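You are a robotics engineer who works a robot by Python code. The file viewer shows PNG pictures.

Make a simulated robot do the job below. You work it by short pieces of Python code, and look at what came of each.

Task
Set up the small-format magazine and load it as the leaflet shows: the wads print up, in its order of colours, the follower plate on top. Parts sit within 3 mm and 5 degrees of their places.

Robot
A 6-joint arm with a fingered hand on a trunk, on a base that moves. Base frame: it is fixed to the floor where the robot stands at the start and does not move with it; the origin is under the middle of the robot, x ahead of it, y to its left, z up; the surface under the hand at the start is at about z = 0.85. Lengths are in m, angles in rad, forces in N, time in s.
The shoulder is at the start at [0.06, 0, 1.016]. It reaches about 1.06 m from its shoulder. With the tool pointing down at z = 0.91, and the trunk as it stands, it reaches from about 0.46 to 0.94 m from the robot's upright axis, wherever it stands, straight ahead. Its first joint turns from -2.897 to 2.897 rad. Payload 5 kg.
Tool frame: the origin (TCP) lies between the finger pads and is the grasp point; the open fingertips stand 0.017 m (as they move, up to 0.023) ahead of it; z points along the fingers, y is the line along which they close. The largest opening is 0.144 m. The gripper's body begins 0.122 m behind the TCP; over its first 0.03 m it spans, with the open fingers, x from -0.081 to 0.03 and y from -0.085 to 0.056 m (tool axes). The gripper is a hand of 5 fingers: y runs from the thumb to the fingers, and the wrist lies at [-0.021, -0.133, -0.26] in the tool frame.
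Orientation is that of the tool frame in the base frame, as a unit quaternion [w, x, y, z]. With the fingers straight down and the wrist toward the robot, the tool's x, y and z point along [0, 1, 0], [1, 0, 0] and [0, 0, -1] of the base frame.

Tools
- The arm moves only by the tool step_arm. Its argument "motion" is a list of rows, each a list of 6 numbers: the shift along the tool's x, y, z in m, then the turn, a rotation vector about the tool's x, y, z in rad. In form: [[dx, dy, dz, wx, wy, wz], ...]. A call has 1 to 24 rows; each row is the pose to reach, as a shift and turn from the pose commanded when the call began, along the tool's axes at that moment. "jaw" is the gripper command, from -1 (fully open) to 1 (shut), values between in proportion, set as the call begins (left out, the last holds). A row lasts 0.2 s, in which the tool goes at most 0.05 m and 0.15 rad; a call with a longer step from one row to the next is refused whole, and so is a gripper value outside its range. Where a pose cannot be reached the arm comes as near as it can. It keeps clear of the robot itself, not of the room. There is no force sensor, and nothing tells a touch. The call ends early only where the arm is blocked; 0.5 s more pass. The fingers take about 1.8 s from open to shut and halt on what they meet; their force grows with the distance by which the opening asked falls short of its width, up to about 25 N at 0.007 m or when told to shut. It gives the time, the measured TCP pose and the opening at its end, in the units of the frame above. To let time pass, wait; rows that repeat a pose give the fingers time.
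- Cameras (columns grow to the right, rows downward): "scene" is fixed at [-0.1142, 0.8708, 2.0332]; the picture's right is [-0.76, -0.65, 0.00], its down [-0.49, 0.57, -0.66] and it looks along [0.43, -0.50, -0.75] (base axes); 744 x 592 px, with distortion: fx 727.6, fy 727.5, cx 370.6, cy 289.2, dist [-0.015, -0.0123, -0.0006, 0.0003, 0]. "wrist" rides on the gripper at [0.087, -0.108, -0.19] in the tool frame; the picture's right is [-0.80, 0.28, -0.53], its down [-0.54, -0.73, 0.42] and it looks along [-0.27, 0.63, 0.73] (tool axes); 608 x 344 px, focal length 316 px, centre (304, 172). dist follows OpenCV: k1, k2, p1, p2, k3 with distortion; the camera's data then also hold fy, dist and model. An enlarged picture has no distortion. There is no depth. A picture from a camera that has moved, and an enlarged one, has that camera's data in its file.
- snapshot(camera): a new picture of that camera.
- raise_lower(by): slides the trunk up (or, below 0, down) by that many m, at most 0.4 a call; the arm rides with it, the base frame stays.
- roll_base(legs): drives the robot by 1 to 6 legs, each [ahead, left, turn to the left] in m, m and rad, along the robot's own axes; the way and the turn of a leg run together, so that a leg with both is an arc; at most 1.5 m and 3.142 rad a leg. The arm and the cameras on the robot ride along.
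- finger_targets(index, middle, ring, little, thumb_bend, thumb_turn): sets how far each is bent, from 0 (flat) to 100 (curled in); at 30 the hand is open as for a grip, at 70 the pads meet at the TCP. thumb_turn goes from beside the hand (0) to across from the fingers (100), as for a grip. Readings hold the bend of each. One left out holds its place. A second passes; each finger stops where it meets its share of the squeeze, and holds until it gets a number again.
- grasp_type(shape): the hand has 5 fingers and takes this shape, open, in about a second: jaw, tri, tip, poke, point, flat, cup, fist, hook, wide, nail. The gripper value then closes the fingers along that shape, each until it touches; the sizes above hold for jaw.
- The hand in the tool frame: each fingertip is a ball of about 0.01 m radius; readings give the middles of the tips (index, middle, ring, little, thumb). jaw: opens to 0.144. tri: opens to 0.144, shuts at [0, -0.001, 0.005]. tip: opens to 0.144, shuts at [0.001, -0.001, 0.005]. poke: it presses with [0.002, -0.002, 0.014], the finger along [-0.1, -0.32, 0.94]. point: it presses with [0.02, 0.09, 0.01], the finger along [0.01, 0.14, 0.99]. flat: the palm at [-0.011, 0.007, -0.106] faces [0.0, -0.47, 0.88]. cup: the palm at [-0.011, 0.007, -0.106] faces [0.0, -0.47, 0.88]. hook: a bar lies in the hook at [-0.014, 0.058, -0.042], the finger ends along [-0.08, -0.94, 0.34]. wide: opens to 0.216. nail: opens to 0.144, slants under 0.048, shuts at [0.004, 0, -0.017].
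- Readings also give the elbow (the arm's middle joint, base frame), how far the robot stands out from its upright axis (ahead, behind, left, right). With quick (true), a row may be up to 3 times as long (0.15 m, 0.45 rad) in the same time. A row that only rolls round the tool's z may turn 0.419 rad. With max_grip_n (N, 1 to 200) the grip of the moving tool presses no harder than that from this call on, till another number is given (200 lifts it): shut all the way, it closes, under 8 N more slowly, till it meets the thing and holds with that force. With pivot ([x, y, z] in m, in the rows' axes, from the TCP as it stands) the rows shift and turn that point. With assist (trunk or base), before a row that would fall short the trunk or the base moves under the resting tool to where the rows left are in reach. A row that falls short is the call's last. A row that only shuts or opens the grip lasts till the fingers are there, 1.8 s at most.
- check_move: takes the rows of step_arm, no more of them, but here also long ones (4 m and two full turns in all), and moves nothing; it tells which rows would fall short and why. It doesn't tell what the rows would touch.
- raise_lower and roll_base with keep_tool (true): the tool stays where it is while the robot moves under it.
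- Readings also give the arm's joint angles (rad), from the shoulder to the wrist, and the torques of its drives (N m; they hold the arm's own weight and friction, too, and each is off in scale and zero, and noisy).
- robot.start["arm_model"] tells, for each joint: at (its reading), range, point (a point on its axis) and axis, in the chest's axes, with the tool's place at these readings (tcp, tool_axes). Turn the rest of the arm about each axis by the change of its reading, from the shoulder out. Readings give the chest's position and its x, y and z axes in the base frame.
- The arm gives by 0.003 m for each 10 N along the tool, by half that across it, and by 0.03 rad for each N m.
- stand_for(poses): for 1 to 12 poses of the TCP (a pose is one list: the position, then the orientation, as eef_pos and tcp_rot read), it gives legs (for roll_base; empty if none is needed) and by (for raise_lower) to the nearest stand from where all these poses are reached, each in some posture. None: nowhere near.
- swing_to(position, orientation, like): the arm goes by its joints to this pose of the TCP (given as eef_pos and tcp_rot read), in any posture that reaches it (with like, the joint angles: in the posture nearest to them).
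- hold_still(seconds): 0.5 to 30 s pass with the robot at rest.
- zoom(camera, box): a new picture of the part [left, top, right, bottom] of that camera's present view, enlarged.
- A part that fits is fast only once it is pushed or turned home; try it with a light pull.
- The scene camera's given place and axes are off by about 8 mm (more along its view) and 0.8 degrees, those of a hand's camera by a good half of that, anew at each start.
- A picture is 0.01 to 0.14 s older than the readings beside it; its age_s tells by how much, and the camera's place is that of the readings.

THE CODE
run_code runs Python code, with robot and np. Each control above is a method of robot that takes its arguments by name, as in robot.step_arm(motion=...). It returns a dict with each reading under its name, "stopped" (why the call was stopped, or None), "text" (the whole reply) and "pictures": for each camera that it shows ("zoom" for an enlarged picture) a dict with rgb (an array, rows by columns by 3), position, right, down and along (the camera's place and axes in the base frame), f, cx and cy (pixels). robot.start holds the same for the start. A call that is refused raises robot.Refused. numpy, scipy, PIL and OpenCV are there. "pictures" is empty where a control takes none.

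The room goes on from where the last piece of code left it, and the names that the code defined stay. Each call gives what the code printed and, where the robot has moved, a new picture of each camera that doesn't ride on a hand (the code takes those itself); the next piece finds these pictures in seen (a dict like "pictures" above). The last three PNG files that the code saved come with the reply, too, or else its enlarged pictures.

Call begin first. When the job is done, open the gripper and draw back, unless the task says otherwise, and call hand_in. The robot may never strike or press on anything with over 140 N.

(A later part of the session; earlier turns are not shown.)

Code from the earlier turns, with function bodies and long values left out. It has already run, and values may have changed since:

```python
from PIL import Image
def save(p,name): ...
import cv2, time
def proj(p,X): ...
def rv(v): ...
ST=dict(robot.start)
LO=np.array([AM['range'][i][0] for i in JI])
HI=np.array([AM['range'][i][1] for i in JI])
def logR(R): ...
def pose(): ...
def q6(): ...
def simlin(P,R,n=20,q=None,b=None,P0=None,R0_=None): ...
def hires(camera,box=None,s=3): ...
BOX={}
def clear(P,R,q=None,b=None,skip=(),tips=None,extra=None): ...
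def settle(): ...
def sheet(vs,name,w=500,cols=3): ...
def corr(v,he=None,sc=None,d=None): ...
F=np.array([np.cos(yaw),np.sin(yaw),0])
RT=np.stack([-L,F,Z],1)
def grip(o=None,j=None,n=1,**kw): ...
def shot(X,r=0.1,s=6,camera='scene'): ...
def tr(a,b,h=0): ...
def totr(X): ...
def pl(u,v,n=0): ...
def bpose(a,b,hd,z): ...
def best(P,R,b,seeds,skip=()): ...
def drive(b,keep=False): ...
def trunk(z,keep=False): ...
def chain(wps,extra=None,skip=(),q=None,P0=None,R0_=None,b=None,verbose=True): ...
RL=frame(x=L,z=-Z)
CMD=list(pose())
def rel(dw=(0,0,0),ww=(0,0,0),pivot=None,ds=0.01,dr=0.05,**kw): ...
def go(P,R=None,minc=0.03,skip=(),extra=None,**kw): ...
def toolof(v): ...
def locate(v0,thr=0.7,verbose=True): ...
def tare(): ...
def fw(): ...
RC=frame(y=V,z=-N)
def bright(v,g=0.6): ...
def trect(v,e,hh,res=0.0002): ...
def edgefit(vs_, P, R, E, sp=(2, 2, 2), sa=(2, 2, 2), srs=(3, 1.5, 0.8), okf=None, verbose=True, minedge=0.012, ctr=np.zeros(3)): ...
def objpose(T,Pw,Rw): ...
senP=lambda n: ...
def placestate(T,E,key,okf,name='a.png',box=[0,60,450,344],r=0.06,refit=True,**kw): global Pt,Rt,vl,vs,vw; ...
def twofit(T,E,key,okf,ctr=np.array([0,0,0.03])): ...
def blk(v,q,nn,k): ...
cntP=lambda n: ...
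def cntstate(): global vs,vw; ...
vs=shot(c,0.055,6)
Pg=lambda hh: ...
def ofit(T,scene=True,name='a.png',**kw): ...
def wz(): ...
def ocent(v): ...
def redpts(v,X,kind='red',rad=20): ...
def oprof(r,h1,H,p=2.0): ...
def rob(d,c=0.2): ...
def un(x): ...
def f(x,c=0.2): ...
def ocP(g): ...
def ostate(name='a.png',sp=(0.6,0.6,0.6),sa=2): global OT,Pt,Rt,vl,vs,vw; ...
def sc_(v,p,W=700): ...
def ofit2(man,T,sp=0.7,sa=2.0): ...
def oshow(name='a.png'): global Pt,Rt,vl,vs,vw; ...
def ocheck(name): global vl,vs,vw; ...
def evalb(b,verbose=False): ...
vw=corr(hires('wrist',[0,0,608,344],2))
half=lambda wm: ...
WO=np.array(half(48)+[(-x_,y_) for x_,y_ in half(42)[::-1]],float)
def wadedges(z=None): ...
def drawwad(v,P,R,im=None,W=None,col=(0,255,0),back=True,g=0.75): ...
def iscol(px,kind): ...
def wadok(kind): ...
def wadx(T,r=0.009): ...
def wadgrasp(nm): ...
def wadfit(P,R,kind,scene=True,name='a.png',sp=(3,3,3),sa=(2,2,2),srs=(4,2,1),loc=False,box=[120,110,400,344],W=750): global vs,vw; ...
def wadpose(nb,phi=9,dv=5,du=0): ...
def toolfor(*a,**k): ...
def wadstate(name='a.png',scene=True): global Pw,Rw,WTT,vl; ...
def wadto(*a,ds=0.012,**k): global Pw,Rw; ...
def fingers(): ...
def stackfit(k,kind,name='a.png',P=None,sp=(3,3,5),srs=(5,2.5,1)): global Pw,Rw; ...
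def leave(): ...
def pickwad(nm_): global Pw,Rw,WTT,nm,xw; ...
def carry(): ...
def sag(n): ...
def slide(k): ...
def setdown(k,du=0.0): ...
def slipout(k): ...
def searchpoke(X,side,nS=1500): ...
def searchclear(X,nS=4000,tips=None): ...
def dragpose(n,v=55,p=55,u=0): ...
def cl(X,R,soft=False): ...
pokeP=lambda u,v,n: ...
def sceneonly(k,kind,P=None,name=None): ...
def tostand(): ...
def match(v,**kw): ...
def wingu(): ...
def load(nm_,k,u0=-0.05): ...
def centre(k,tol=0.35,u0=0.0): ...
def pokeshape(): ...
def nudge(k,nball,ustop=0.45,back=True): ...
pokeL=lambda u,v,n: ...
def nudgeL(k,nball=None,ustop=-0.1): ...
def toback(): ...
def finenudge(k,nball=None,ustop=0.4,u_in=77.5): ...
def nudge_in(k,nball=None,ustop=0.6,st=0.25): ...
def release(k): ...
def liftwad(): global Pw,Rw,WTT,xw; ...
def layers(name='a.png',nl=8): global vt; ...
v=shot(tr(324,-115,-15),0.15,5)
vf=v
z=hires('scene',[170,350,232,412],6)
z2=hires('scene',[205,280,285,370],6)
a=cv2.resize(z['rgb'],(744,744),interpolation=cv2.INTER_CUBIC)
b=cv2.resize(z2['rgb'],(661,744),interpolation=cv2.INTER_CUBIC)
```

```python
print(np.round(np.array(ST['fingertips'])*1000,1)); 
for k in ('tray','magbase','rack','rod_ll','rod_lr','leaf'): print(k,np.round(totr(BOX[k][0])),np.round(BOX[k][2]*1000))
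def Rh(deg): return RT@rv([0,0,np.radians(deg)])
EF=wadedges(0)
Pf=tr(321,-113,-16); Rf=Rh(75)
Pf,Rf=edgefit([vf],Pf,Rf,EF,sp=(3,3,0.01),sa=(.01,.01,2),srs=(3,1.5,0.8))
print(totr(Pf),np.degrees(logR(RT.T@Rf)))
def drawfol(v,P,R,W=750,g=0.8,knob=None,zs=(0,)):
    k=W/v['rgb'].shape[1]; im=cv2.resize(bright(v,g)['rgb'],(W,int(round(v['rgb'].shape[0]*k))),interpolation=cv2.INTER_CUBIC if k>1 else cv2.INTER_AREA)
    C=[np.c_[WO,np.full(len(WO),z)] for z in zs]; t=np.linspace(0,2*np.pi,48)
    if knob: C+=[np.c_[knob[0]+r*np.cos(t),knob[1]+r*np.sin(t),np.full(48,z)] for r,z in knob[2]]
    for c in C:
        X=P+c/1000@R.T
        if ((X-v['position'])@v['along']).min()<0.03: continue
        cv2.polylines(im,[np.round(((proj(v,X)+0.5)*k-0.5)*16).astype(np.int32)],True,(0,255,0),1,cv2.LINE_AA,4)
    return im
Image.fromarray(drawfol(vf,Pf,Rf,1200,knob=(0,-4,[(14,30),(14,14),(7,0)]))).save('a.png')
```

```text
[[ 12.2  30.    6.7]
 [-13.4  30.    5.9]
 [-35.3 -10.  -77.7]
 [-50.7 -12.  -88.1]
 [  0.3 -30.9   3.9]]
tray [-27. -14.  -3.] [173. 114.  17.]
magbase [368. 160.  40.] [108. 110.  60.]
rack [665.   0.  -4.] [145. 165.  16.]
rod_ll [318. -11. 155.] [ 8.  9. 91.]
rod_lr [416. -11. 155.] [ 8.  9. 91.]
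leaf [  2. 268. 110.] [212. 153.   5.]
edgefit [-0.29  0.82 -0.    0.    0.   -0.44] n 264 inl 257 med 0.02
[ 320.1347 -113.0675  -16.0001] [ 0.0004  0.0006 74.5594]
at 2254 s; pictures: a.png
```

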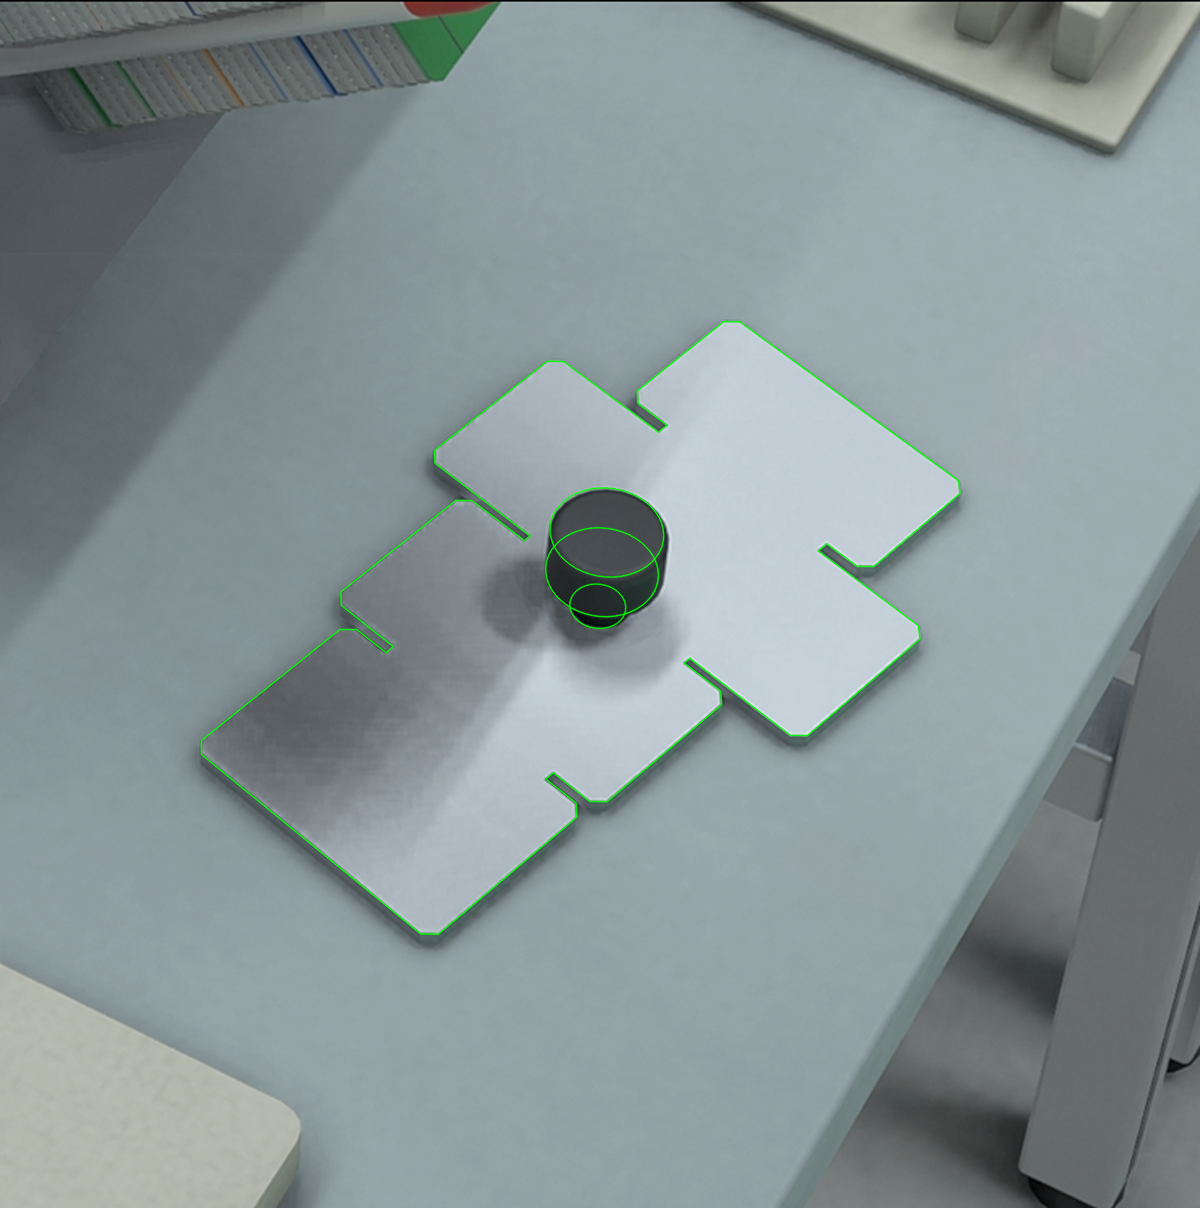

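```python
KN=np.array([0,-5.,20])/1000
Kw=Pf+Rf@KN; print(totr(Kw))
tips=np.array(ST['fingertips'])
def Rg(yaw,tx=0,ty=0): return rv([0,0,np.radians(yaw)])@RL@rv([np.radians(tx),0,0])@rv([0,np.radians(ty),0])
print(np.round(RT.T@Rg(0,15),2))
for yaw in (-100,-75,-50,-25,0,25,50,75,100):
    print(yaw,[ (tx,clear(Kw-Rg(yaw,tx)@[0,0,0.005],Rg(yaw,tx),skip=('table','fol'))) for tx in (-12,0,12)])
print(BOX['rod_ll'],BOX['stack'])
```

```text
[ 324.9545 -114.3987    3.9999]
[[-1.   -0.   -0.  ]
 [ 0.    0.97 -0.26]
 [ 0.   -0.26 -0.97]]
-100 [(-12, (0.023, 'stack')), (0, (0.011, 'rod_ll')), (12, (-0.001, 'rod_ll'))]
-75 [(-12, (0.031, 'stack')), (0, (0.019, 'rod_ll')), (12, (0.004, 'rod_ll'))]
-50 [(-12, (0.03, 'stack')), (0, (0.019, 'stack')), (12, (0.003, 'stack'))]
-25 [(-12, (0.033, 'stack')), (0, (0.017, 'stack')), (12, (-0.006, 'stack'))]
0 [(-12, (0.039, 'stack')), (0, (0.016, 'stack')), (12, (-0.01, 'stack'))]
25 [(-12, (0.021, 'stack')), (0, (-0.002, 'stack')), (12, (-0.02, 'stack'))]
50 [(-12, (0.002, 'stack')), (0, (-0.016, 'stack')), (12, (-0.025, 'stack'))]
75 [(-12, (-0.014, 'stack')), (0, (-0.021, 'stack')), (12, (-0.022, 'stack'))]
100 [(-12, (-0.029, 'rod_lr')), (0, (-0.041, 'rod_lr')), (12, (-0.028, 'rod_ll'))]
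(array([0.4669, 0.1157, 1.0246]), array([[ 0.1823,  0.6056, -0.7746],
       [-0.9832,  0.1123, -0.1436],
       [ 0.    ,  0.7878,  0.6159]]), array([0.008, 0.009, 0.091])) (array([0.5398, 0.0794, 1.0574]), array([[ 0.1823,  0.6056, -0.7746],
       [-0.9832,  0.1123, -0.1436],
       [ 0.    ,  0.7878,  0.6159]]), array([0.063, 0.1  , 0.06 ]))
at 2254 s; pictures: none, as the robot has not moved
```

```python
K2=tr(222,-122,4)
g=lambda K,R:(K-R@np.array([0,0.0007,0.005]),R)
print(clear(*g(K2,Rg(0,-2.6)),skip=('table','fol')),clear(*g(K2,Rg(-70,-8)),skip=('table','fol')))
RCg=RC@rv([np.radians(-2.6),0,0])
seq=[g(tr(325,-200,130),Rg(0,-8)),g(Kw,Rg(0,-8)),g(K2,Rg(-74.5,-8)),g(K2+[0,0,0.08],Rg(-74.5,-8)),g(K2+[0,0,0.08],Rg(0,-2.6)),g(K2,Rg(0,-2.6)),g(tr(215,-200,120),Rg(0,-2.6)),g(tr(230,-200,270),RCg),g(pl(0,-16,240),RCg),g(pl(0,-19,144),RCg)]
print(np.round(totr(pl(0,-16,240))))
qn=q6(); print(np.round(qn,2),LO,HI)
res=[]
for a in (100,200,275,350,420):
  for b_ in (-700,-780,-860):
    for th in (0.95,1.05,1.175):
        bb=bpose(a,b_,0,th); s,q=best(*seq[0],bb,[qn[3:]])
        if q is None: continue
        sm=s; jm=9; ok=True; P0,R0_=seq[0]
        for P,R in seq[1:]:
            q,info=simlin(P,R,n=6,q=q,b=bb,P0=P0,R0_=R0_)
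            if q is None: ok=False;break
            sm=min(sm,info[0],0.25*np.min(np.minimum(q-LO,HI-q))); jm=min(jm,info[1]); P0,R0_=P,R
        if ok: res.append((round(float(sm),3),float(jm),a,b_,th,np.round(q,2)))
for r in sorted(res,key=lambda r:-r[0])[:15]: print(r)
```

```text
(0.037, 'stack') (0.028, 'tray')
[367. -92. 294.]
[ 0.2   0.08  1.52 -0.14  1.07 -0.53] [-2.8623 -1.4661  0.0349 -2.8623 -2.8623 -3.002 ] [2.8623 2.0595 2.5656 2.8623 2.8623 3.002 ]
at 2254 s; pictures: none, as the robot has not moved
```

```python
def trychain(seq,bb,seeds):
    out=[]
    for sd in seeds:
        s,q=best(*seq[0],bb,[sd])
        if q is None: out.append((-1,0,None)); continue
        sm=s; jm=q[1]; P0,R0_=seq[0]; q0=q
        for i,(P,R) in enumerate(seq[1:]):
            q,info=simlin(P,R,n=10,q=q,b=bb,P0=P0,R0_=R0_)
            if q is None: sm=-0.01*(len(seq)-1-i); break
            sm=min(sm,info[0],0.25*np.min(np.minimum(q-LO,HI-q))); jm=min(jm,info[1]); P0,R0_=P,R
        out.append((round(float(sm),3),round(float(jm),2),np.round(q0,2)))
    return max(out,key=lambda t:t[0])
for nm,sq in (('shift',seq[:6]),('place',seq[5:])):
  res=[]
  for a in (-100,50,200,350,500):
    for b_ in (-680,-780,-880):
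      for th in (0.95,1.05,1.175):
        res.append((*trychain(sq,bpose(a,b_,0,th),[qn[3:]]),a,b_,th))
  print(nm)
  for r in sorted(res,key=lambda r:-r[0])[:10]: print(r)
```

```text
shift
(0.117, 0.24, array([-0.21,  0.24,  1.53,  0.31,  0.85, -1.01]), 50, -880, 0.95)
(0.108, 0.49, array([ 0.  ,  0.51,  1.15,  0.32,  1.1 , -1.25]), -100, -880, 0.95)
(0.103, 0.21, array([ 0.13,  0.28,  1.47,  0.41,  1.1 , -1.44]), -100, -780, 0.95)
(0.098, 0.08, array([-0.49,  0.08,  1.72,  0.11,  0.68, -0.58]), 200, -880, 0.95)
(0.085, 0.54, array([ 0.  ,  0.54,  1.34,  0.51,  0.89, -1.37]), -100, -880, 1.05)
(0.082, -0.0, array([-0.1 , -0.  ,  1.81,  0.41,  0.88, -1.19]), 50, -780, 0.95)
(0.075, -0.22, array([-0.83, -0.22,  2.03, -0.32,  0.64,  0.05]), 350, -780, 0.95)
(0.074, -0.19, array([-0.43, -0.19,  2.  ,  0.19,  0.69, -0.69]), 200, -780, 0.95)
(0.073, 0.18, array([-1.2 ,  0.18,  2.2 , -1.58,  0.39,  1.74]), 500, -780, 1.175)
(0.072, -0.03, array([ 0.28,  0.11,  1.69,  0.45,  1.18, -1.63]), -100, -680, 0.95)
place
(0.123, -0.11, array([-0.14,  0.38,  1.61,  0.43,  0.74, -1.18]), -100, -780, 0.95)
(0.092, 0.08, array([-0.22,  0.63,  1.24,  0.27,  0.82, -0.99]), -100, -880, 0.95)
(0.089, -0.16, array([-0.45,  0.46,  1.49,  0.17,  0.62, -0.65]), 50, -880, 0.95)
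(0.088, -0.27, array([-0.02,  0.16,  1.9 ,  0.54,  0.75, -1.39]), -100, -680, 0.95)
(0.076, 0.18, array([-0.22,  0.72,  1.34,  0.46,  0.63, -1.11]), -100, -880, 1.05)
(0.074, -0.0, array([-0.14,  0.5 ,  1.71,  0.7 ,  0.56, -1.39]), -100, -780, 1.05)
(0.068, -0.44, array([-1.39,  0.15,  1.92, -0.93,  0.74,  0.99]), 500, -680, 0.95)
(0.056, -0.42, array([-0.4 ,  0.2 ,  1.85,  0.32,  0.54, -0.8 ]), 50, -780, 0.95)
(0.052, -0.16, array([-0.02,  0.31,  1.99,  0.87,  0.58, -1.68]), -100, -680, 1.05)
(0.044, -0.19, array([-1.28,  0.37,  1.63, -0.81,  0.73,  0.79]), 500, -780, 0.95)
at 2254 s; pictures: none, as the robot has not moved
```

```python
res=[]
for a in (-220,-160,-100,-40):
    for b_ in (-690,-730,-770):
      for th in (0.9,0.95,1.0):
        res.append((*trychain(seq,bpose(a,b_,0,th),[qn[3:]]),a,b_,th))
for r in sorted(res,key=lambda r:-r[0])[:12]: print(r)
print({k:v for k,v in ST.items() if k not in('text','pictures')})
```

```text
(0.13, -0.16, array([ 0.14,  0.26,  1.38,  0.33,  1.22, -1.4 ]), -100, -770, 0.9)
(0.128, -0.08, array([ 0.26,  0.33,  1.28,  0.33,  1.34, -1.53]), -160, -730, 0.9)
(0.117, -0.22, array([ 0.2 ,  0.18,  1.48,  0.35,  1.24, -1.48]), -100, -730, 0.9)
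(0.116, -0.13, array([ 0.32,  0.26,  1.37,  0.34,  1.36, -1.61]), -160, -690, 0.9)
(0.114, 0.03, array([ 0.38,  0.43,  1.14,  0.3 ,  1.47, -1.64]), -220, -690, 0.9)
(0.112, -0.02, array([ 0.21,  0.41,  1.18,  0.31,  1.32, -1.46]), -160, -770, 0.9)
(0.111, 0.01, array([ 0.21,  0.4 ,  1.3 ,  0.39,  1.2 , -1.51]), -160, -770, 0.95)
(0.111, -0.29, array([ 0.06,  0.13,  1.54,  0.34,  1.12, -1.32]), -40, -770, 0.9)
(0.109, 0.1, array([ 0.32,  0.49,  1.17,  0.36,  1.33, -1.61]), -220, -730, 0.95)
(0.106, -0.28, array([ 0.26,  0.11,  1.56,  0.37,  1.28, -1.55]), -100, -690, 0.9)
(0.099, -0.13, array([ 0.14,  0.26,  1.49,  0.42,  1.1 , -1.46]), -100, -770, 0.95)
(0.096, 0.05, array([ 0.38,  0.43,  1.27,  0.38,  1.35, -1.69]), -220, -690, 0.95)
{'stopped': None, 'clock': 2253.8, 'eef_pos': [0.6059, 0.0371, 1.2921], 'tcp_rot': [0.001, 0.641, 0.768, -0.001], 'opening': 0.0399, 'shape': 'tri', 'bend': [58.0, 59.0, 95.0, 96.0, 59.0, 100.0], 'fingertips': [[0.0122, 0.03, 0.0067], [-0.0134, 0.03, 0.0059], [-0.0353, -0.01, -0.0777], [-0.0507, -0.012, -0.0881], [0.0003, -0.0309, 0.0039]], 'joint angles': [0.199, 0.075, 0.0, 1.517, -0.143, 1.072, -0.534], 'joint torques': [0.53, -22.24, 0.09, -18.21, 0.6, -1.81, 0.06], 'elbow': [0.0653, -0.0019, 1.5248], 'trunk travel left (down, up)': [-0.582, 0.008], 'robot x, y, heading': [-0.0586, -0.0117, 0.185], 'stands out': [0.746, 0.319, 0.319, 0.319], 'chest position': [-0.0593, -0.0115, 1.1725], 'chest axes': [[0.9828, 0.1849, -0.0009], [-0.1849, 0.9828, -0.0002], [0.0009, 0.0003, 1.0]], 'arm_model': {'at': [0.82222, -0.38886, 0.0, 1.94552, 0.11275, 1.37183, -1.31336], 'range': [[-2.86234, 2.86234], [-1.46608, 2.05949], [0.0, 0.0], [0.03491, 2.56563], [-2.86234, 2.86234], [-2.86234, 2.86234], [-3.00197, 3.00197]], 'point': [[0.0599, 0.0, -0.1714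], [0.0599, -0.0001, 0.0002], [0.0325, 0.0294, 0.0984], [-0.0068, 0.0717, 0.3424], [0.0822, -0.0241, 0.3834], [0.2721, -0.2285, 0.3873], [0.3142, -0.2285, 0.3314]], 'axis': [[0.0001, 0.0001, -1.0], [0.7326, 0.6806, 0.0001], [0.0, 0.0, 0.0], [0.7326, 0.6806, 0.0001], [0.6806, -0.7326, 0.0141], [0.9698, 0.2202, 0.1046], [0.6019, -0.0001, -0.7986]], 'slides': [False, False, False, False, False, False, False], 'tcp': [0.4054, -0.2072, 0.1272], 'tool_axes': [[0.0002, 1.0, 0.0001], [1.0, -0.0002, 0.0001], [0.0001, 0.0001, -1.0]]}, 'out of reach, approached as far as the arm can': "row 1 (row 1: the arm would meet the robot's body; short by 0.009 m and 0.0 rad)", "joints allow a turn about the tool's z of": [1.92, -1.571]}
at 2254 s; pictures: none, as the robot has not moved
```

```python
go(tr(440,30,430),RL); drive(bpose(340,-730,0,1.175)); drive(bpose(-160,-730,0,1.175)); trunk(0.92); settle(); CMD[:]=pose()
print(totr(pose()[0]),q6())
chain([g(tr(150,-220,170),Rg(0,-8)),g(tr(325,-200,130),Rg(0,-8))])
```

```text
Traceback (most recent call last):
  File "code268", line 1, in <module>
    go(tr(440,30,430),RL); drive(bpose(340,-730,0,1.175)); drive(bpose(-160,-730,0,1.175)); trunk(0.92); settle(); CMD[:]=pose()
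                           ~~~~~^^^^^^^^^^^^^^^^^^^^^^^^^
  File "code26", line 7, in drive
    r=upd(robot.roll_base(legs=legs,**({'keep_tool':True} if keep else {}))); print('base',ST['robot x, y, heading'],totr([*base()[:2],0]))
          ~~~~~~~~~~~~~~~^^^^^^^^^^^^^^^^^^^^^^^^^^^^^^^^^^^^^^^^^^^^^^^^^^
Refused: 99.815 is not a number from -3.14159 to 3.14159
at 2255 s; pictures: scene
```

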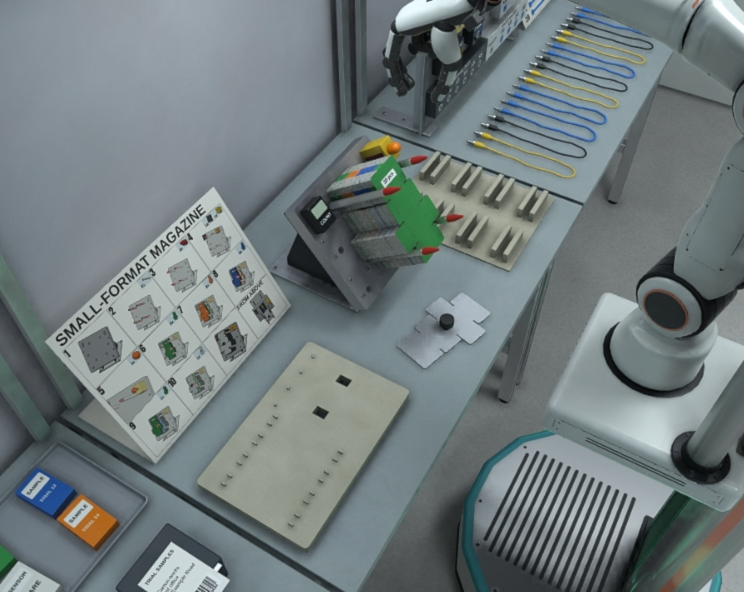

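```python
yaw=float(np.arctan2(F[1],F[0])); print(yaw)
import types,dis
def gl(c):
    s={i.argval for i in dis.get_instructions(c) if i.opname=='LOAD_GLOBAL'}
    for k in c.co_consts:
        if isinstance(k,types.CodeType): s|=gl(k)
    return s
mine={'g','tips','res','a','b','v','z','z2','k','s','q','seq','Kw','KN','K2','Pf','Rf','EF','Rh','Rg','RCg','qn','bb','th','b_','sm','jm','ok','P0','R0_','P','R','info','r','nm','sq','vf','nme','gl'}
for n_,f_ in list(globals().items()):
    if isinstance(f_,types.FunctionType) and f_.__code__.co_filename.startswith('code'):
        u_=gl(f_.__code__)&mine
        if u_: print(n_,u_,f_.__code__.co_filename)
res=[]
for a in (-220,-160,-100,-40):
    for b_ in (-690,-730,-770):
      for th in (0.9,0.95,1.0):
        res.append((*trychain(seq,bpose(a,b_,0,th),[qn[3:]]),a,b_,th))
for r in sorted(res,key=lambda r:-r[0])[:8]: print(r)
```

```text
0.18333533381097705
look {'v'} code46
lookw {'v'} code78
Pp {'R'} code158
Pg {'Rg'} code194
wadstate {'nm'} code221
searchpoke {'qn'} code229
liftwad {'nm'} code254
gl {'gl'} code269
(0.128, -0.09, array([ 0.92,  0.32,  1.29,  0.33,  1.29, -1.47]), -100, -770, 0.9)
(0.122, -0.23, array([ 0.85,  0.18,  1.48,  0.35,  1.19, -1.4 ]), -40, -770, 0.9)
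(0.119, -0.15, array([ 0.98,  0.25,  1.39,  0.35,  1.31, -1.54]), -100, -730, 0.9)
(0.118, -0.04, array([ 1.1 ,  0.35,  1.26,  0.32,  1.44, -1.66]), -160, -690, 0.9)
(0.116, 0.0, array([ 1.04,  0.41,  1.17,  0.31,  1.41, -1.58]), -160, -730, 0.9)
(0.111, -0.3, array([ 0.91,  0.11,  1.57,  0.37,  1.22, -1.48]), -40, -730, 0.9)
(0.11, 0.08, array([ 0.98,  0.48,  1.19,  0.37,  1.28, -1.56]), -160, -770, 0.95)
(0.108, -0.2, array([ 1.04,  0.19,  1.47,  0.36,  1.35, -1.62]), -100, -690, 0.9)
at 2255 s; pictures: none, as the robot has not moved
```

```python
drive(bpose(340,-735,0,1.175)); drive(bpose(-130,-735,0,1.175)); trunk(0.91); settle(); CMD[:]=pose()
print(totr(pose()[0]),q6())
chain([g(tr(150,-220,170),Rg(0,-8)),g(tr(325,-200,130),Rg(0,-8))])
```

```text
base [-0.2435, -0.0423, 0.187] [ 343.4221 -738.4855 -870.    ]
base [-0.3258, 0.4339, 0.188] [-139.8015 -732.5902 -870.    ]
[ -51.0158 -153.3696  169.2   ] [ 0.288 -0.131  1.721 -0.087  1.094 -0.649]
   [ 0.84 -0.09  1.71  0.32  1.21 -1.37] {'s': 0.19, 'j2': -0.16, 'c': (0.139, 'tray')}
   [ 1.02  0.36  1.27  0.34  1.35 -1.58] {'s': 0.144, 'j2': -0.06, 'c': (0.059, 'rod_ll')}
at 2264 s; pictures: scene
```

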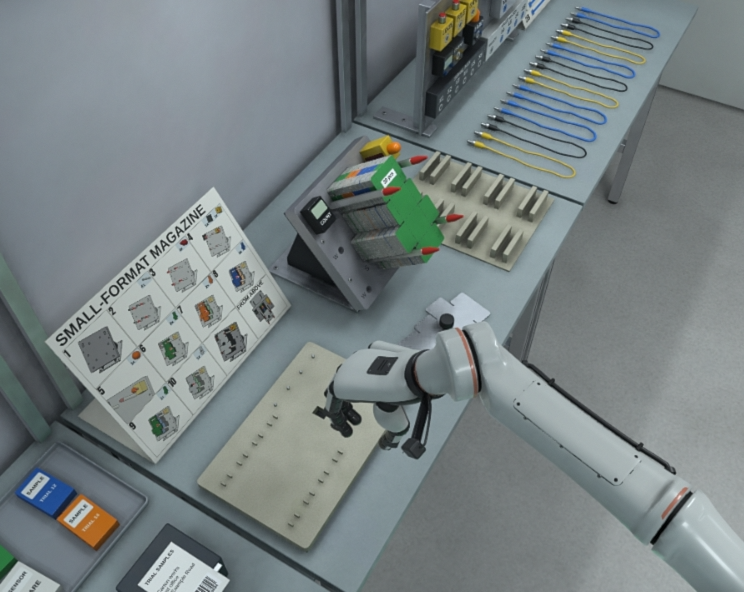

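```python
go(*g(tr(150,-240,140),Rg(0,-8))); go(*g(tr(325,-260,60),Rg(0,-25))); settle()
vw1=shot(Pf,0.125,4,'wrist')
P1,R1=edgefit([vw1],Pf,Rf,EF,sp=(3,3,3),sa=(.3,.3,2),srs=(3,1.5,0.8)); print(totr(P1),np.degrees(logR(RT.T@R1)))
vk=shot(Kw,0.04,6,'wrist')
kn=(0,-5,[(15,28),(15,12),(7,0)])
a_=drawfol(vw1,P1,R1,750,knob=kn); b_=drawfol(vk,P1,R1,750,g=0.55,knob=kn)
sheet([dict(rgb=a_),dict(rgb=b_)],'a.png',750,2)
```

```text
edgefit [ 0.71  0.93  0.43 -0.02 -0.27 -0.05] n 250 inl 214 med 0.01
[ 319.4307 -112.1362  -15.5734] [ 0.1618 -0.2428 74.508 ]
at 2269 s; pictures: scene, a.png
```

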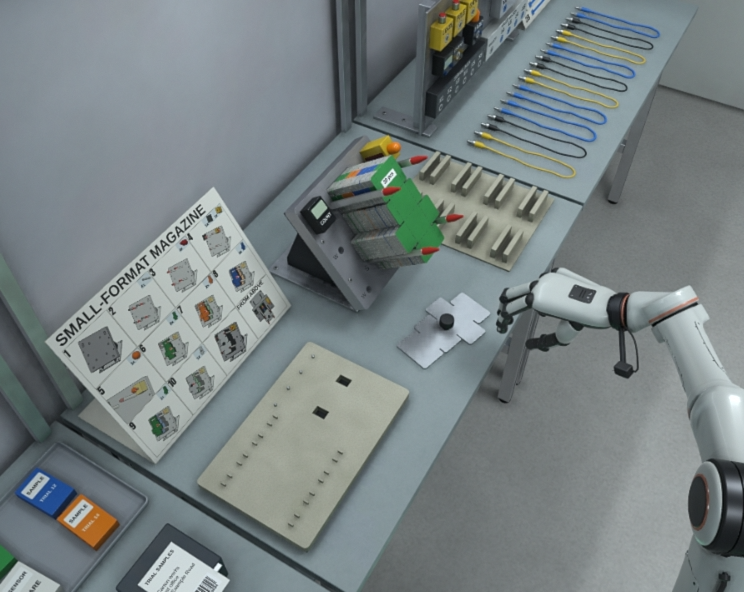

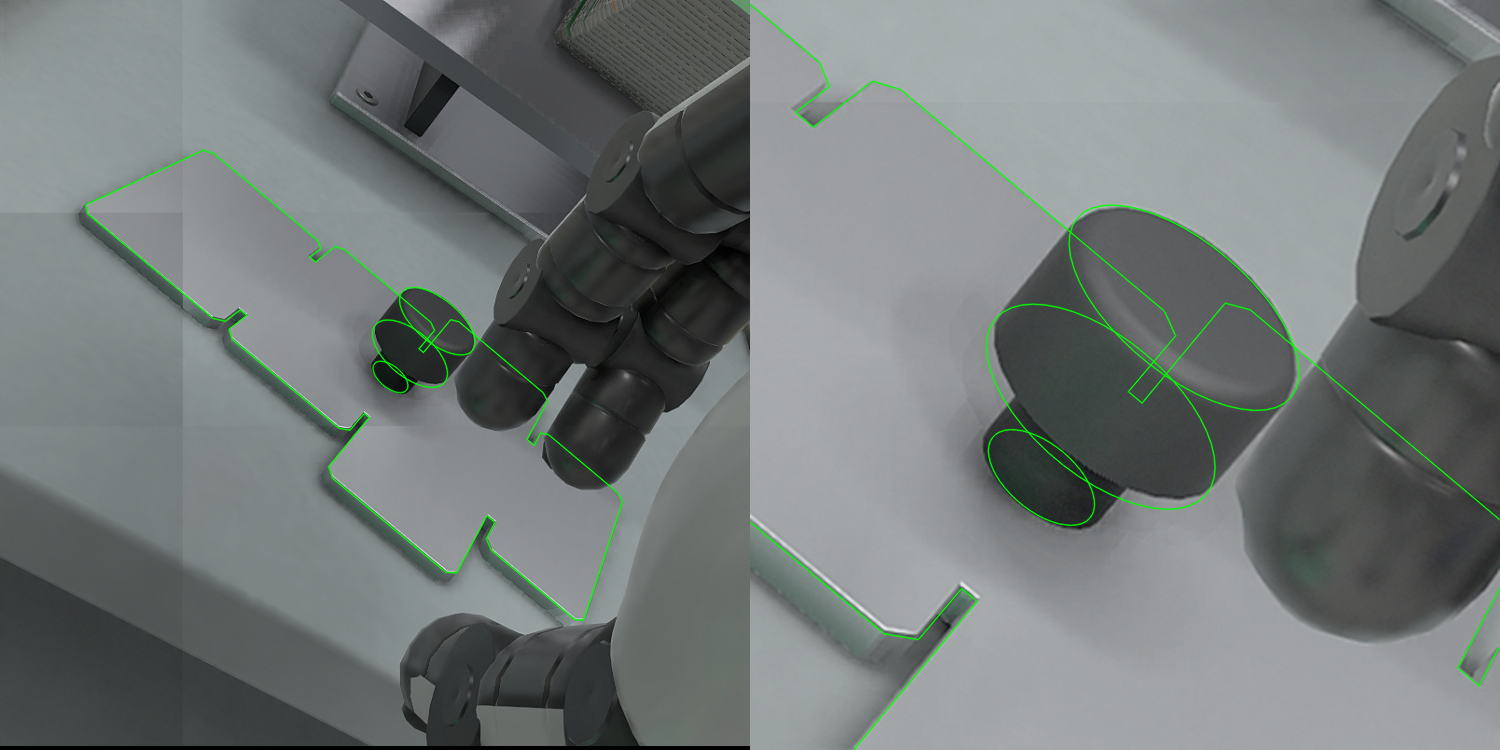

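```python
kn=(0,-5,[(15,28),(15,14),(8,0)]); KN=np.array([0,-5.,21])/1000
Kw=Pf+Rf@KN
g=lambda K,R:(K-R@np.array([-0.0005,0.0012,0.0052]),R)
grip(0.050,max_grip_n=25); print(np.round(np.array(ST['fingertips'])*1000,1))
Ra=Rg(0,-5)
chain([g(Kw+RT@[0,-0.06,0.045],Ra),g(Kw+[0,0,0.03],Ra),g(Kw,Ra)],skip=('fol','table'))
go(*g(Kw+RT@[0,-0.06,0.045],Ra),skip=('fol','table')); go(*g(Kw+[0,0,0.03],Ra),skip=('fol','table'),minc=0.02,ds=0.015); settle()
def ftr(): P,R=pose(); return np.round([totr(P+R@np.array(t)) for t in np.array(ST['fingertips'])[[0,1,4]]],1)
print(ftr(),totr(Kw))
vw1=shot(Pf,0.11,4,'wrist'); P1,R1=edgefit([vw1],Pf,Rf,EF,sp=(3,3,1),sa=(.3,.3,2),srs=(3,1.5,0.8)); print(totr(P1))
vs1=shot(tr(325,-100,100),0.18,4)
sheet([dict(rgb=drawfol(vw1,P1,R1,750,knob=kn)),vs1],'a.png',750,2)
```

```text
[[ 11.3  34.    5.6]
 [-13.1  34.8   6.3]
 [-35.3 -10.  -77.7]
 [-50.7 -12.  -88.1]
 [  1.1 -36.2   4.1]]
   [ 0.96  0.43  1.34  0.37  1.19 -1.56] {'s': 0.15, 'j2': 0.26, 'c': (0.057, 'rod_ll')}
   [ 0.89  0.55  1.2   0.35  1.16 -1.46] {'s': 0.133, 'j2': 0.44, 'c': (0.01, 'rod_ll')}
   [ 0.89  0.57  1.25  0.4   1.09 -1.49] {'s': 0.133, 'j2': 0.55, 'c': (0.011, 'rod_ll')}
Traceback (most recent call last):
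  File "code272", line 7, in <module>
    go(*g(Kw+RT@[0,-0.06,0.045],Ra),skip=('fol','table')); go(*g(Kw+[0,0,0.03],Ra),skip=('fol','table'),minc=0.02,ds=0.015); settle()
                                                           ~~^^^^^^^^^^^^^^^^^^^^^^^^^^^^^^^^^^^^^^^^^^^^^^^^^^^^^^^^^^^^^^
  File "code32", line 23, in go
    if q is None or info['c'][0]<minc: raise Exception('plan: %s'%(info,))
                                       ^^^^^^^^^^^^^^^^^^^^^^^^^^^^^^^^^^^
Exception: plan: {'s': 0.133, 'j2': 0.44, 'c': (0.01, 'rod_ll')}
at 2272 s; pictures: scene
```

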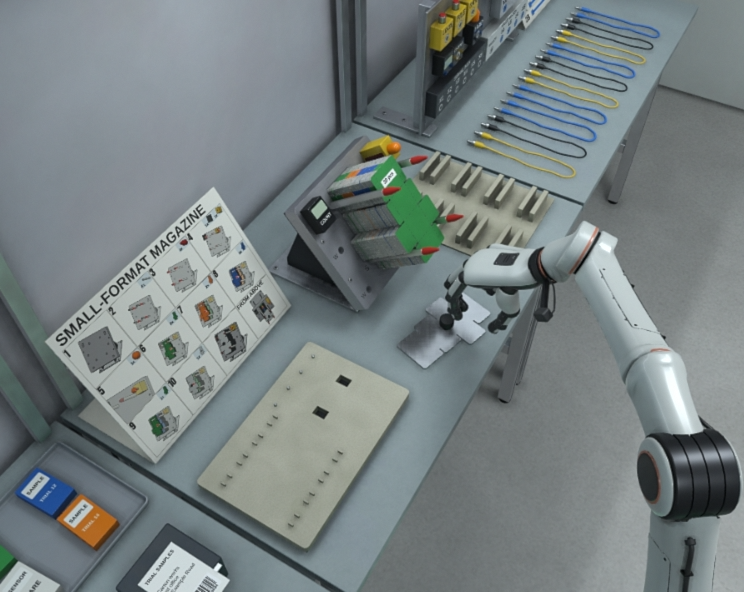

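```python
KN=np.array([0,-5.,20.3])/1000; Kw=Pf+Rf@KN
for yw in (0,-15,-30,-45,-60):
    print(yw,[(tx,[clear(*g(Kw+[0,0,dz],Rg(yw,tx)),skip=('table','fol'))[0] for dz in (0,0.01,0.022)]) for tx in (-5,-8,-10)])
vs1=shot(tr(325,-130,150),0.18,4); save(vs1,'a.png') if False else Image.fromarray(vs1['rgb']).save('a.png')
```

```text
0 [(-5, [0.029, 0.024, 0.017]), (-8, [0.034, 0.028, 0.021]), (-10, [0.037, 0.031, 0.025])]
-15 [(-5, [0.027, 0.02, 0.015]), (-8, [0.03, 0.024, 0.019]), (-10, [0.033, 0.027, 0.023])]
-30 [(-5, [0.026, 0.019, 0.012]), (-8, [0.028, 0.022, 0.016]), (-10, [0.03, 0.024, 0.019])]
-45 [(-5, [0.025, 0.018, 0.012]), (-8, [0.027, 0.021, 0.015]), (-10, [0.029, 0.023, 0.018])]
-60 [(-5, [0.027, 0.02, 0.014]), (-8, [0.028, 0.021, 0.016]), (-10, [0.029, 0.023, 0.018])]
at 2272 s; pictures: a.png
```

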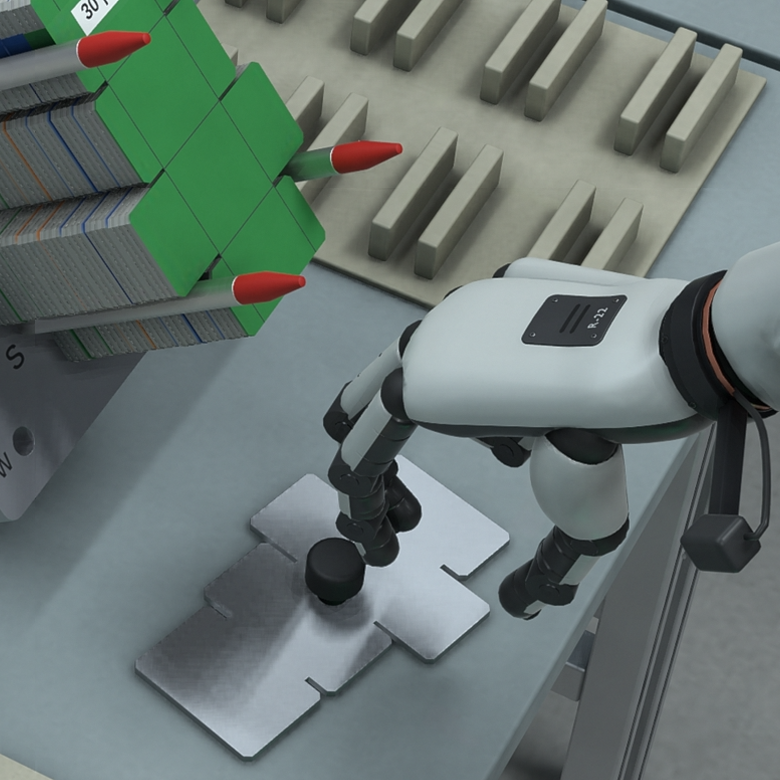

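```python
Ra=Rg(0,-8); sk=('fol','table')
way=[g(Kw+RT@[-0.065,-0.06,0.035],Ra),g(Kw+RT@[-0.065,0,0.022],Ra),g(Kw+RT@[-0.055,0,0.003],Ra),g(Kw+RT@[0,0,0.003],Ra)]
chain(way,skip=sk)
for w_ in way[:3]: go(*w_,skip=sk,minc=0.02,ds=0.015)
settle()
def ftr(): P,R=pose(); return np.round([totr(P+R@np.array(t)) for t in np.array(ST['fingertips'])[[0,1,4]]],1)
print(ftr(),totr(Kw))
vw1=shot(Pf,0.11,4,'wrist'); P1,R1=edgefit([vw1],Pf,Rf,EF,sp=(3,3,1),sa=(.3,.3,2),srs=(3,1.5,0.8)); print(totr(P1))
vs1=shot(tr(300,-110,100),0.18,4)
sheet([dict(rgb=drawfol(vw1,P1,R1,750,knob=kn)),vs1],'a.png',750,2)
```

```text
[ 0.91  0.27  1.62  0.53  1.04 -1.59] {'s': 0.152, 'j2': 0.27, 'c': (0.057, 'rod_ll')}
   [ 0.83  0.39  1.49  0.51  0.98 -1.49] {'s': 0.16, 'j2': 0.27, 'c': (0.023, 'rod_ll')}
   [ 0.84  0.42  1.49  0.54  0.96 -1.53] {'s': 0.159, 'j2': 0.39, 'c': (0.024, 'stack')}
   [ 0.9   0.54  1.3   0.49  1.06 -1.56] {'s': 0.143, 'j2': 0.43, 'c': (0.032, 'stack')}
[[ 258.3  -81.4   10.1]
 [ 282.7  -80.6    9.6]
 [ 268.3 -151.2    2.1]] [ 324.9545 -114.3987    4.2999]
edgefit [ 0.43  1.49  1.62 -0.01 -0.19  0.04] n 129 inl 114 med 0.03
[ 318.8164 -112.2555  -14.3812]
at 2276 s; pictures: scene, a.png
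```

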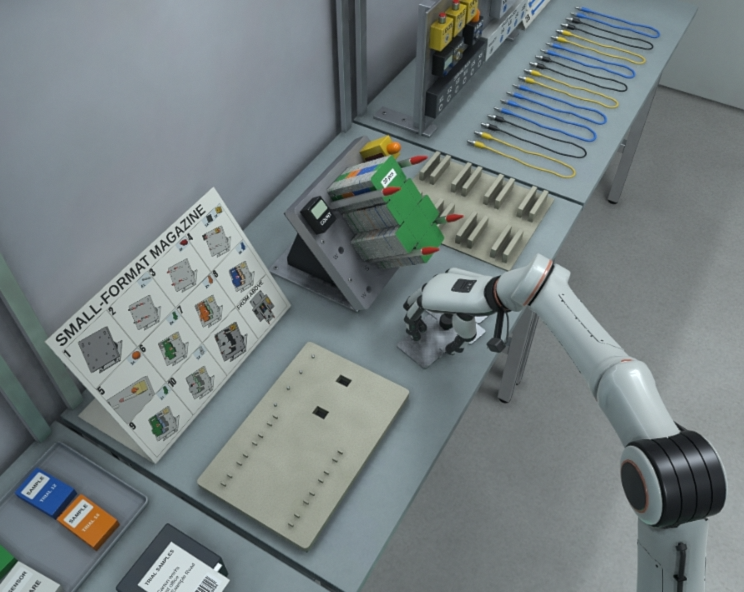

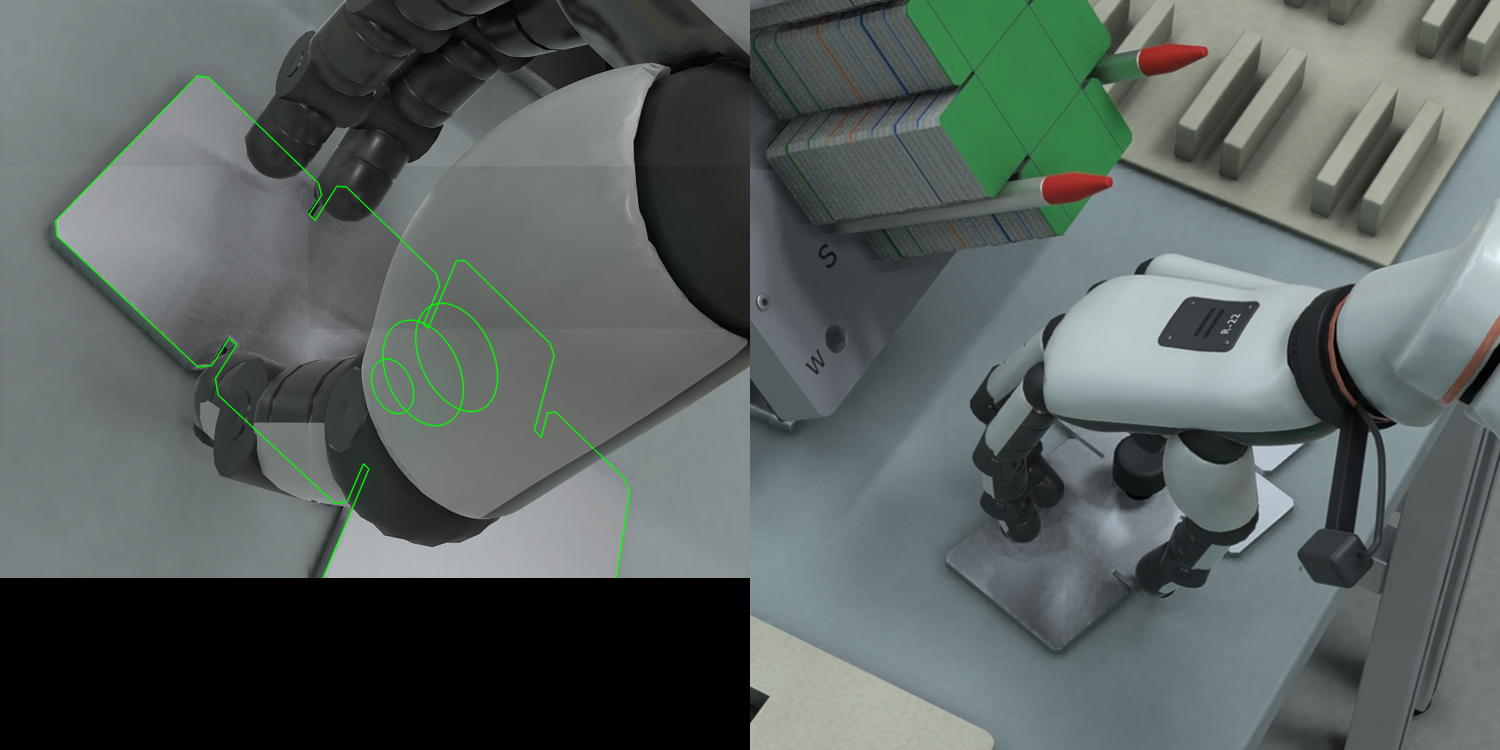

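```python
Kg=Kw+RT@[-0.001,0.0008,0.0015]
go(*g(Kg,Ra),skip=sk,minc=0.02,ds=0.01); settle(); print(ftr())
grip(j=1,n=1,max_grip_n=15); settle(); print(ST['opening'],ftr())
def folfit(P,R,scene=True,name='a.png',sp=(3,3,3),sa=(2,2,3),srs=(3,1.5,0.8),loc=False,W=750,rs=0.125,okf=None):
    global vw,vs
    vw=corr(hires('wrist',[60,90,420,344],4))
    if loc: vw=locate(vw,verbose=False)
    vv=[vw]
    if scene: vs=shot(P,rs,5); vv.append(vs)
    P,R=edgefit([vw],P,R,EF,sp=sp,sa=sa,srs=srs,okf=okf,ctr=KN*[1,1,0])
    if name: sheet([dict(rgb=drawfol(v_,P,R,W,knob=kn)) for v_ in vv],name,W,len(vv))
    Pt,Rt=toolof(vw); return P,R,[Rt.T@(P-Pt),Rt.T@R]
P1,R1,TF=folfit(Pf,Rf,name='b.png'); print(totr(P1),np.degrees(logR(RT.T@R1)),TF[0]*1000)
tare(); rel(np.array([0,0,0.008]),ds=0.003); settle(); print('force',np.round(fw(),1))
P1,R1,TF=folfit(*objpose(TF,*pose())[:2] if False else (pose()[0]+pose()[1]@TF[0],pose()[1]@TF[1])); print(totr(P1),np.degrees(logR(RT.T@R1)),TF[0]*1000)
```

```text
[[ 311.4  -82.    10.5]
 [ 335.8  -81.2   10. ]
 [ 321.4 -151.8    2.5]]
0.0208 [[ 310.4  -97.6    7.4]
 [ 333.8  -95.7    8.5]
 [ 322.8 -137.6    3.9]]
edgefit [-0.32 -0.47  0.84 -0.02 -0.16 -0.13] n 182 inl 164 med 0.03
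[ 320.5053 -113.4929  -15.1616] [ 0.0909 -0.1518 74.4276] [ 2.0498  0.2872 25.4804]
force [-0.1  0.8  1.5]
edgefit [-1.    1.17 -0.2   0.61 -0.36 -0.74] n 178 inl 154 med 0.03
[ 320.4662 -112.8138   -8.0674] [ 0.8833 -0.292  73.6068] [ 2.0122  0.3908 25.7953]
at 2282 s; pictures: scene, b.png, a.png
```

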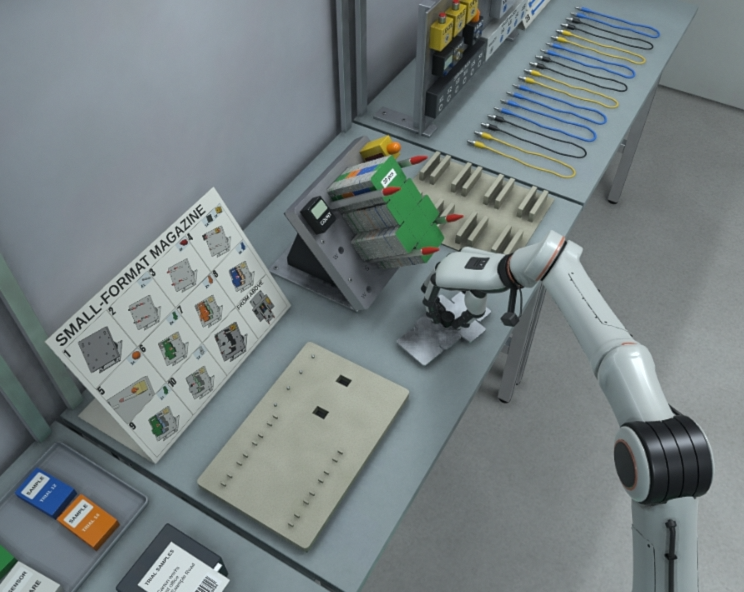

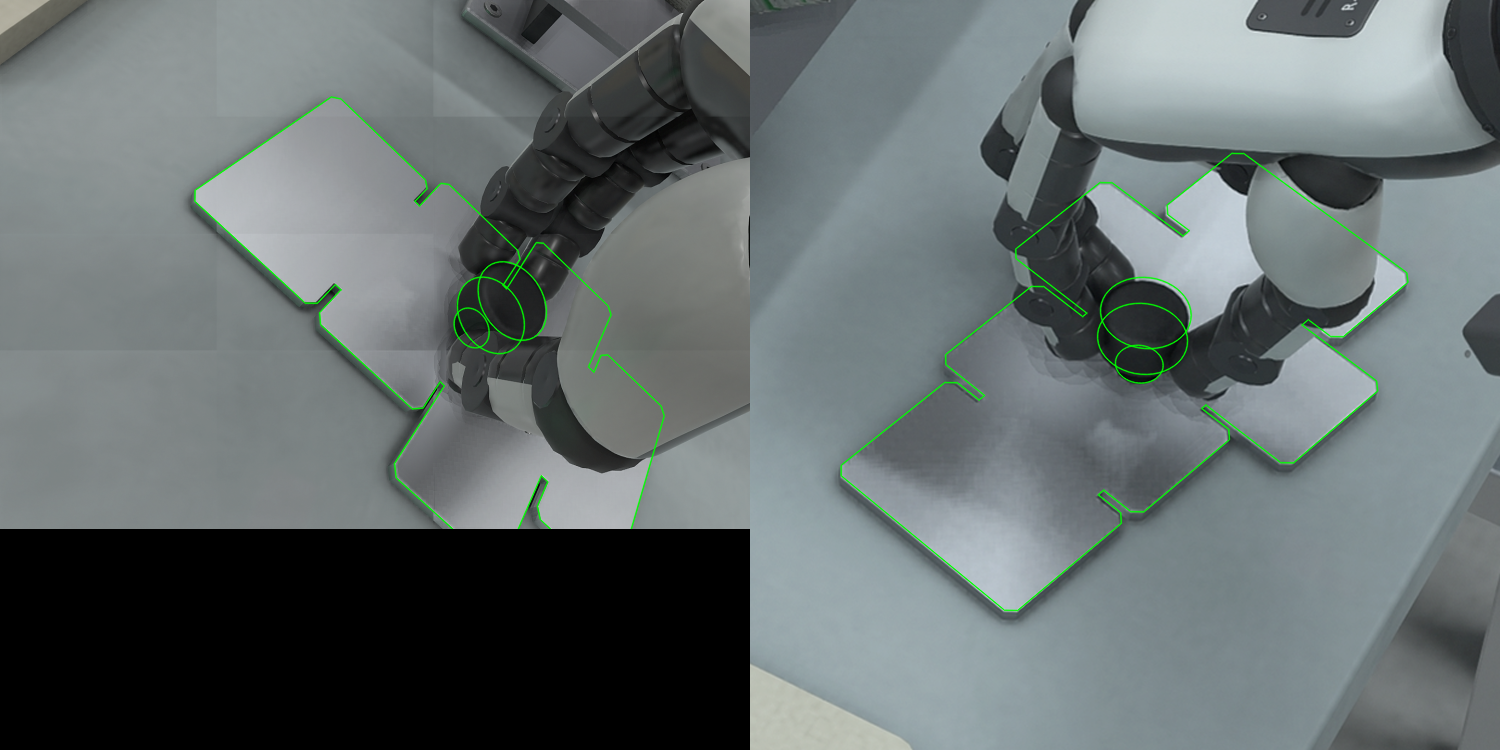

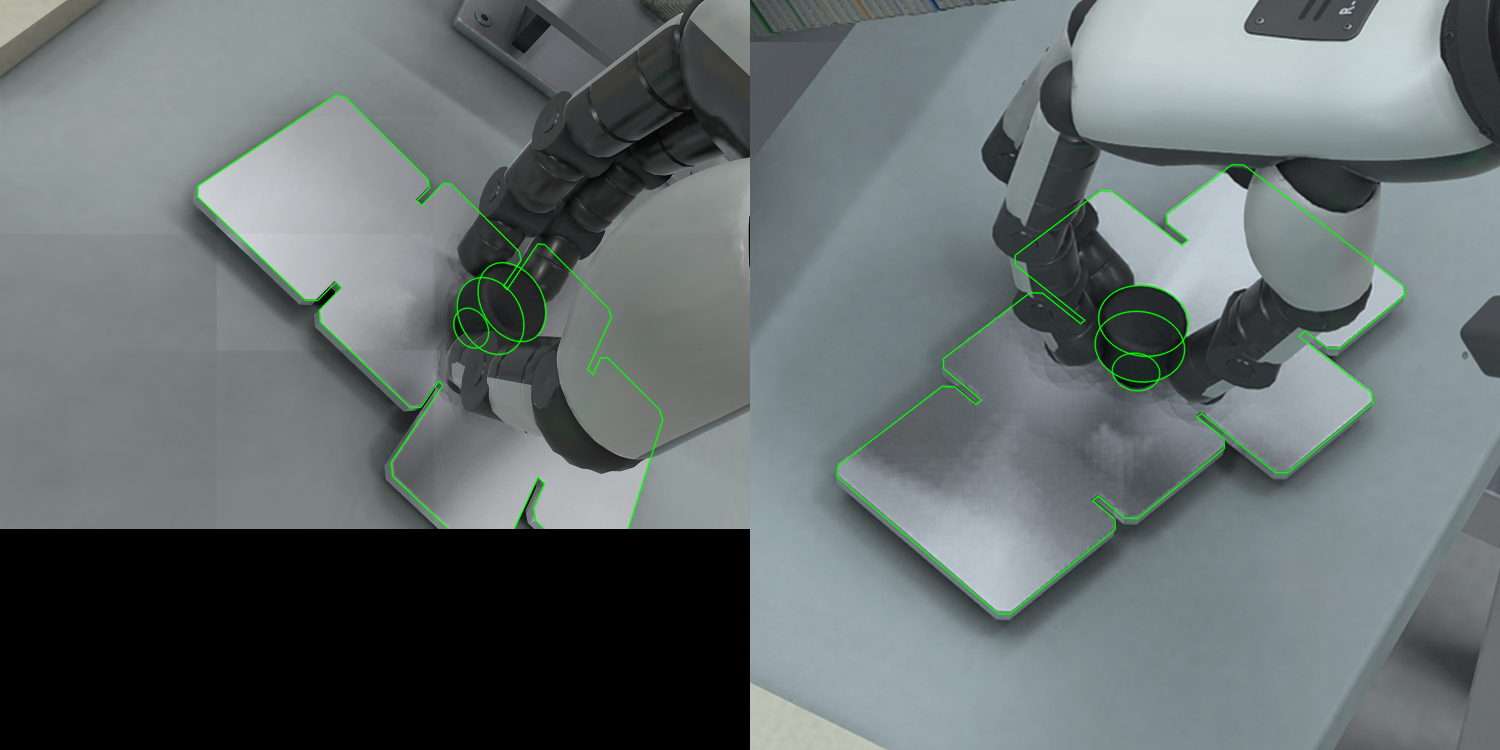

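```python
def toolfor(T,P,R): Rt=R@T[1].T; return P-Rt@T[0],Rt
def folpts(T): X=np.c_[WO,np.full(len(WO),-2)]/1000@T[1].T+T[0]; return np.c_[X,np.full(len(X),0.002)]
w1=toolfor(TF,tr(262,-130,-7),Rh(45)); w2=toolfor(TF,tr(222,-118,-7),Rh(0))
chain([w1,w2],skip=sk,extra=folpts(TF))
go(*w1,skip=sk,extra=folpts(TF),minc=0.018,ds=0.01,dr=0.07); go(*w2,skip=sk,extra=folpts(TF),minc=0.01,ds=0.01,dr=0.07); settle()
cur=lambda T:(pose()[0]+pose()[1]@T[0],pose()[1]@T[1])
P1,R1,TF=folfit(*cur(TF)); print(totr(P1),np.degrees(logR(RT.T@R1)),TF[0]*1000)
```

```text
[ 0.73  0.23  1.72  0.21  0.53 -0.61] {'s': 0.136, 'j2': 0.23, 'c': (0.017, 'tray')}
   [ 0.41  0.27  1.67 -1.07  0.98  1.07] {'s': 0.128, 'j2': 0.2, 'c': (0.011, 'tray')}
Traceback (most recent call last):
  File "code276", line 5, in <module>
    go(*w1,skip=sk,extra=folpts(TF),minc=0.018,ds=0.01,dr=0.07); go(*w2,skip=sk,extra=folpts(TF),minc=0.01,ds=0.01,dr=0.07); settle()
    ~~^^^^^^^^^^^^^^^^^^^^^^^^^^^^^^^^^^^^^^^^^^^^^^^^^^^^^^^^^
  File "code32", line 23, in go
    if q is None or info['c'][0]<minc: raise Exception('plan: %s'%(info,))
                                       ^^^^^^^^^^^^^^^^^^^^^^^^^^^^^^^^^^^
Exception: plan: {'s': 0.136, 'j2': 0.23, 'c': (0.017, 'tray')}
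at 2282 s; pictures: none, as the robot has not moved
```

```python
w1=toolfor(TF,tr(272,-130,-7),Rh(45)); w2=toolfor(TF,tr(228,-118,-7),Rh(0))
chain([w1,w2],skip=sk,extra=folpts(TF))
go(*w1,skip=sk,extra=folpts(TF),minc=0.015,ds=0.01,dr=0.07); go(*w2,skip=sk,extra=folpts(TF),minc=0.012,ds=0.01,dr=0.07); settle()
cur=lambda T:(pose()[0]+pose()[1]@T[0],pose()[1]@T[1])
P1,R1,TF=folfit(*cur(TF)); print(totr(P1),np.degrees(logR(RT.T@R1)),TF[0]*1000)
```

```text
[ 0.74  0.25  1.7   0.22  0.54 -0.64] {'s': 0.139, 'j2': 0.25, 'c': (0.027, 'tray')}
   [ 0.42  0.28  1.66 -1.06  0.98  1.06] {'s': 0.13, 'j2': 0.21, 'c': (0.017, 'tray')}
edgefit [-1.01 -0.77 -0.12 -1.26 -0.13  0.68] n 175 inl 169 med 0.03
[ 226.1103 -117.8079   -7.9972] [-1.1868 -0.159   0.561 ] [ 1.2963  0.2432 26.2307]
at 2288 s; pictures: scene, a.png
```

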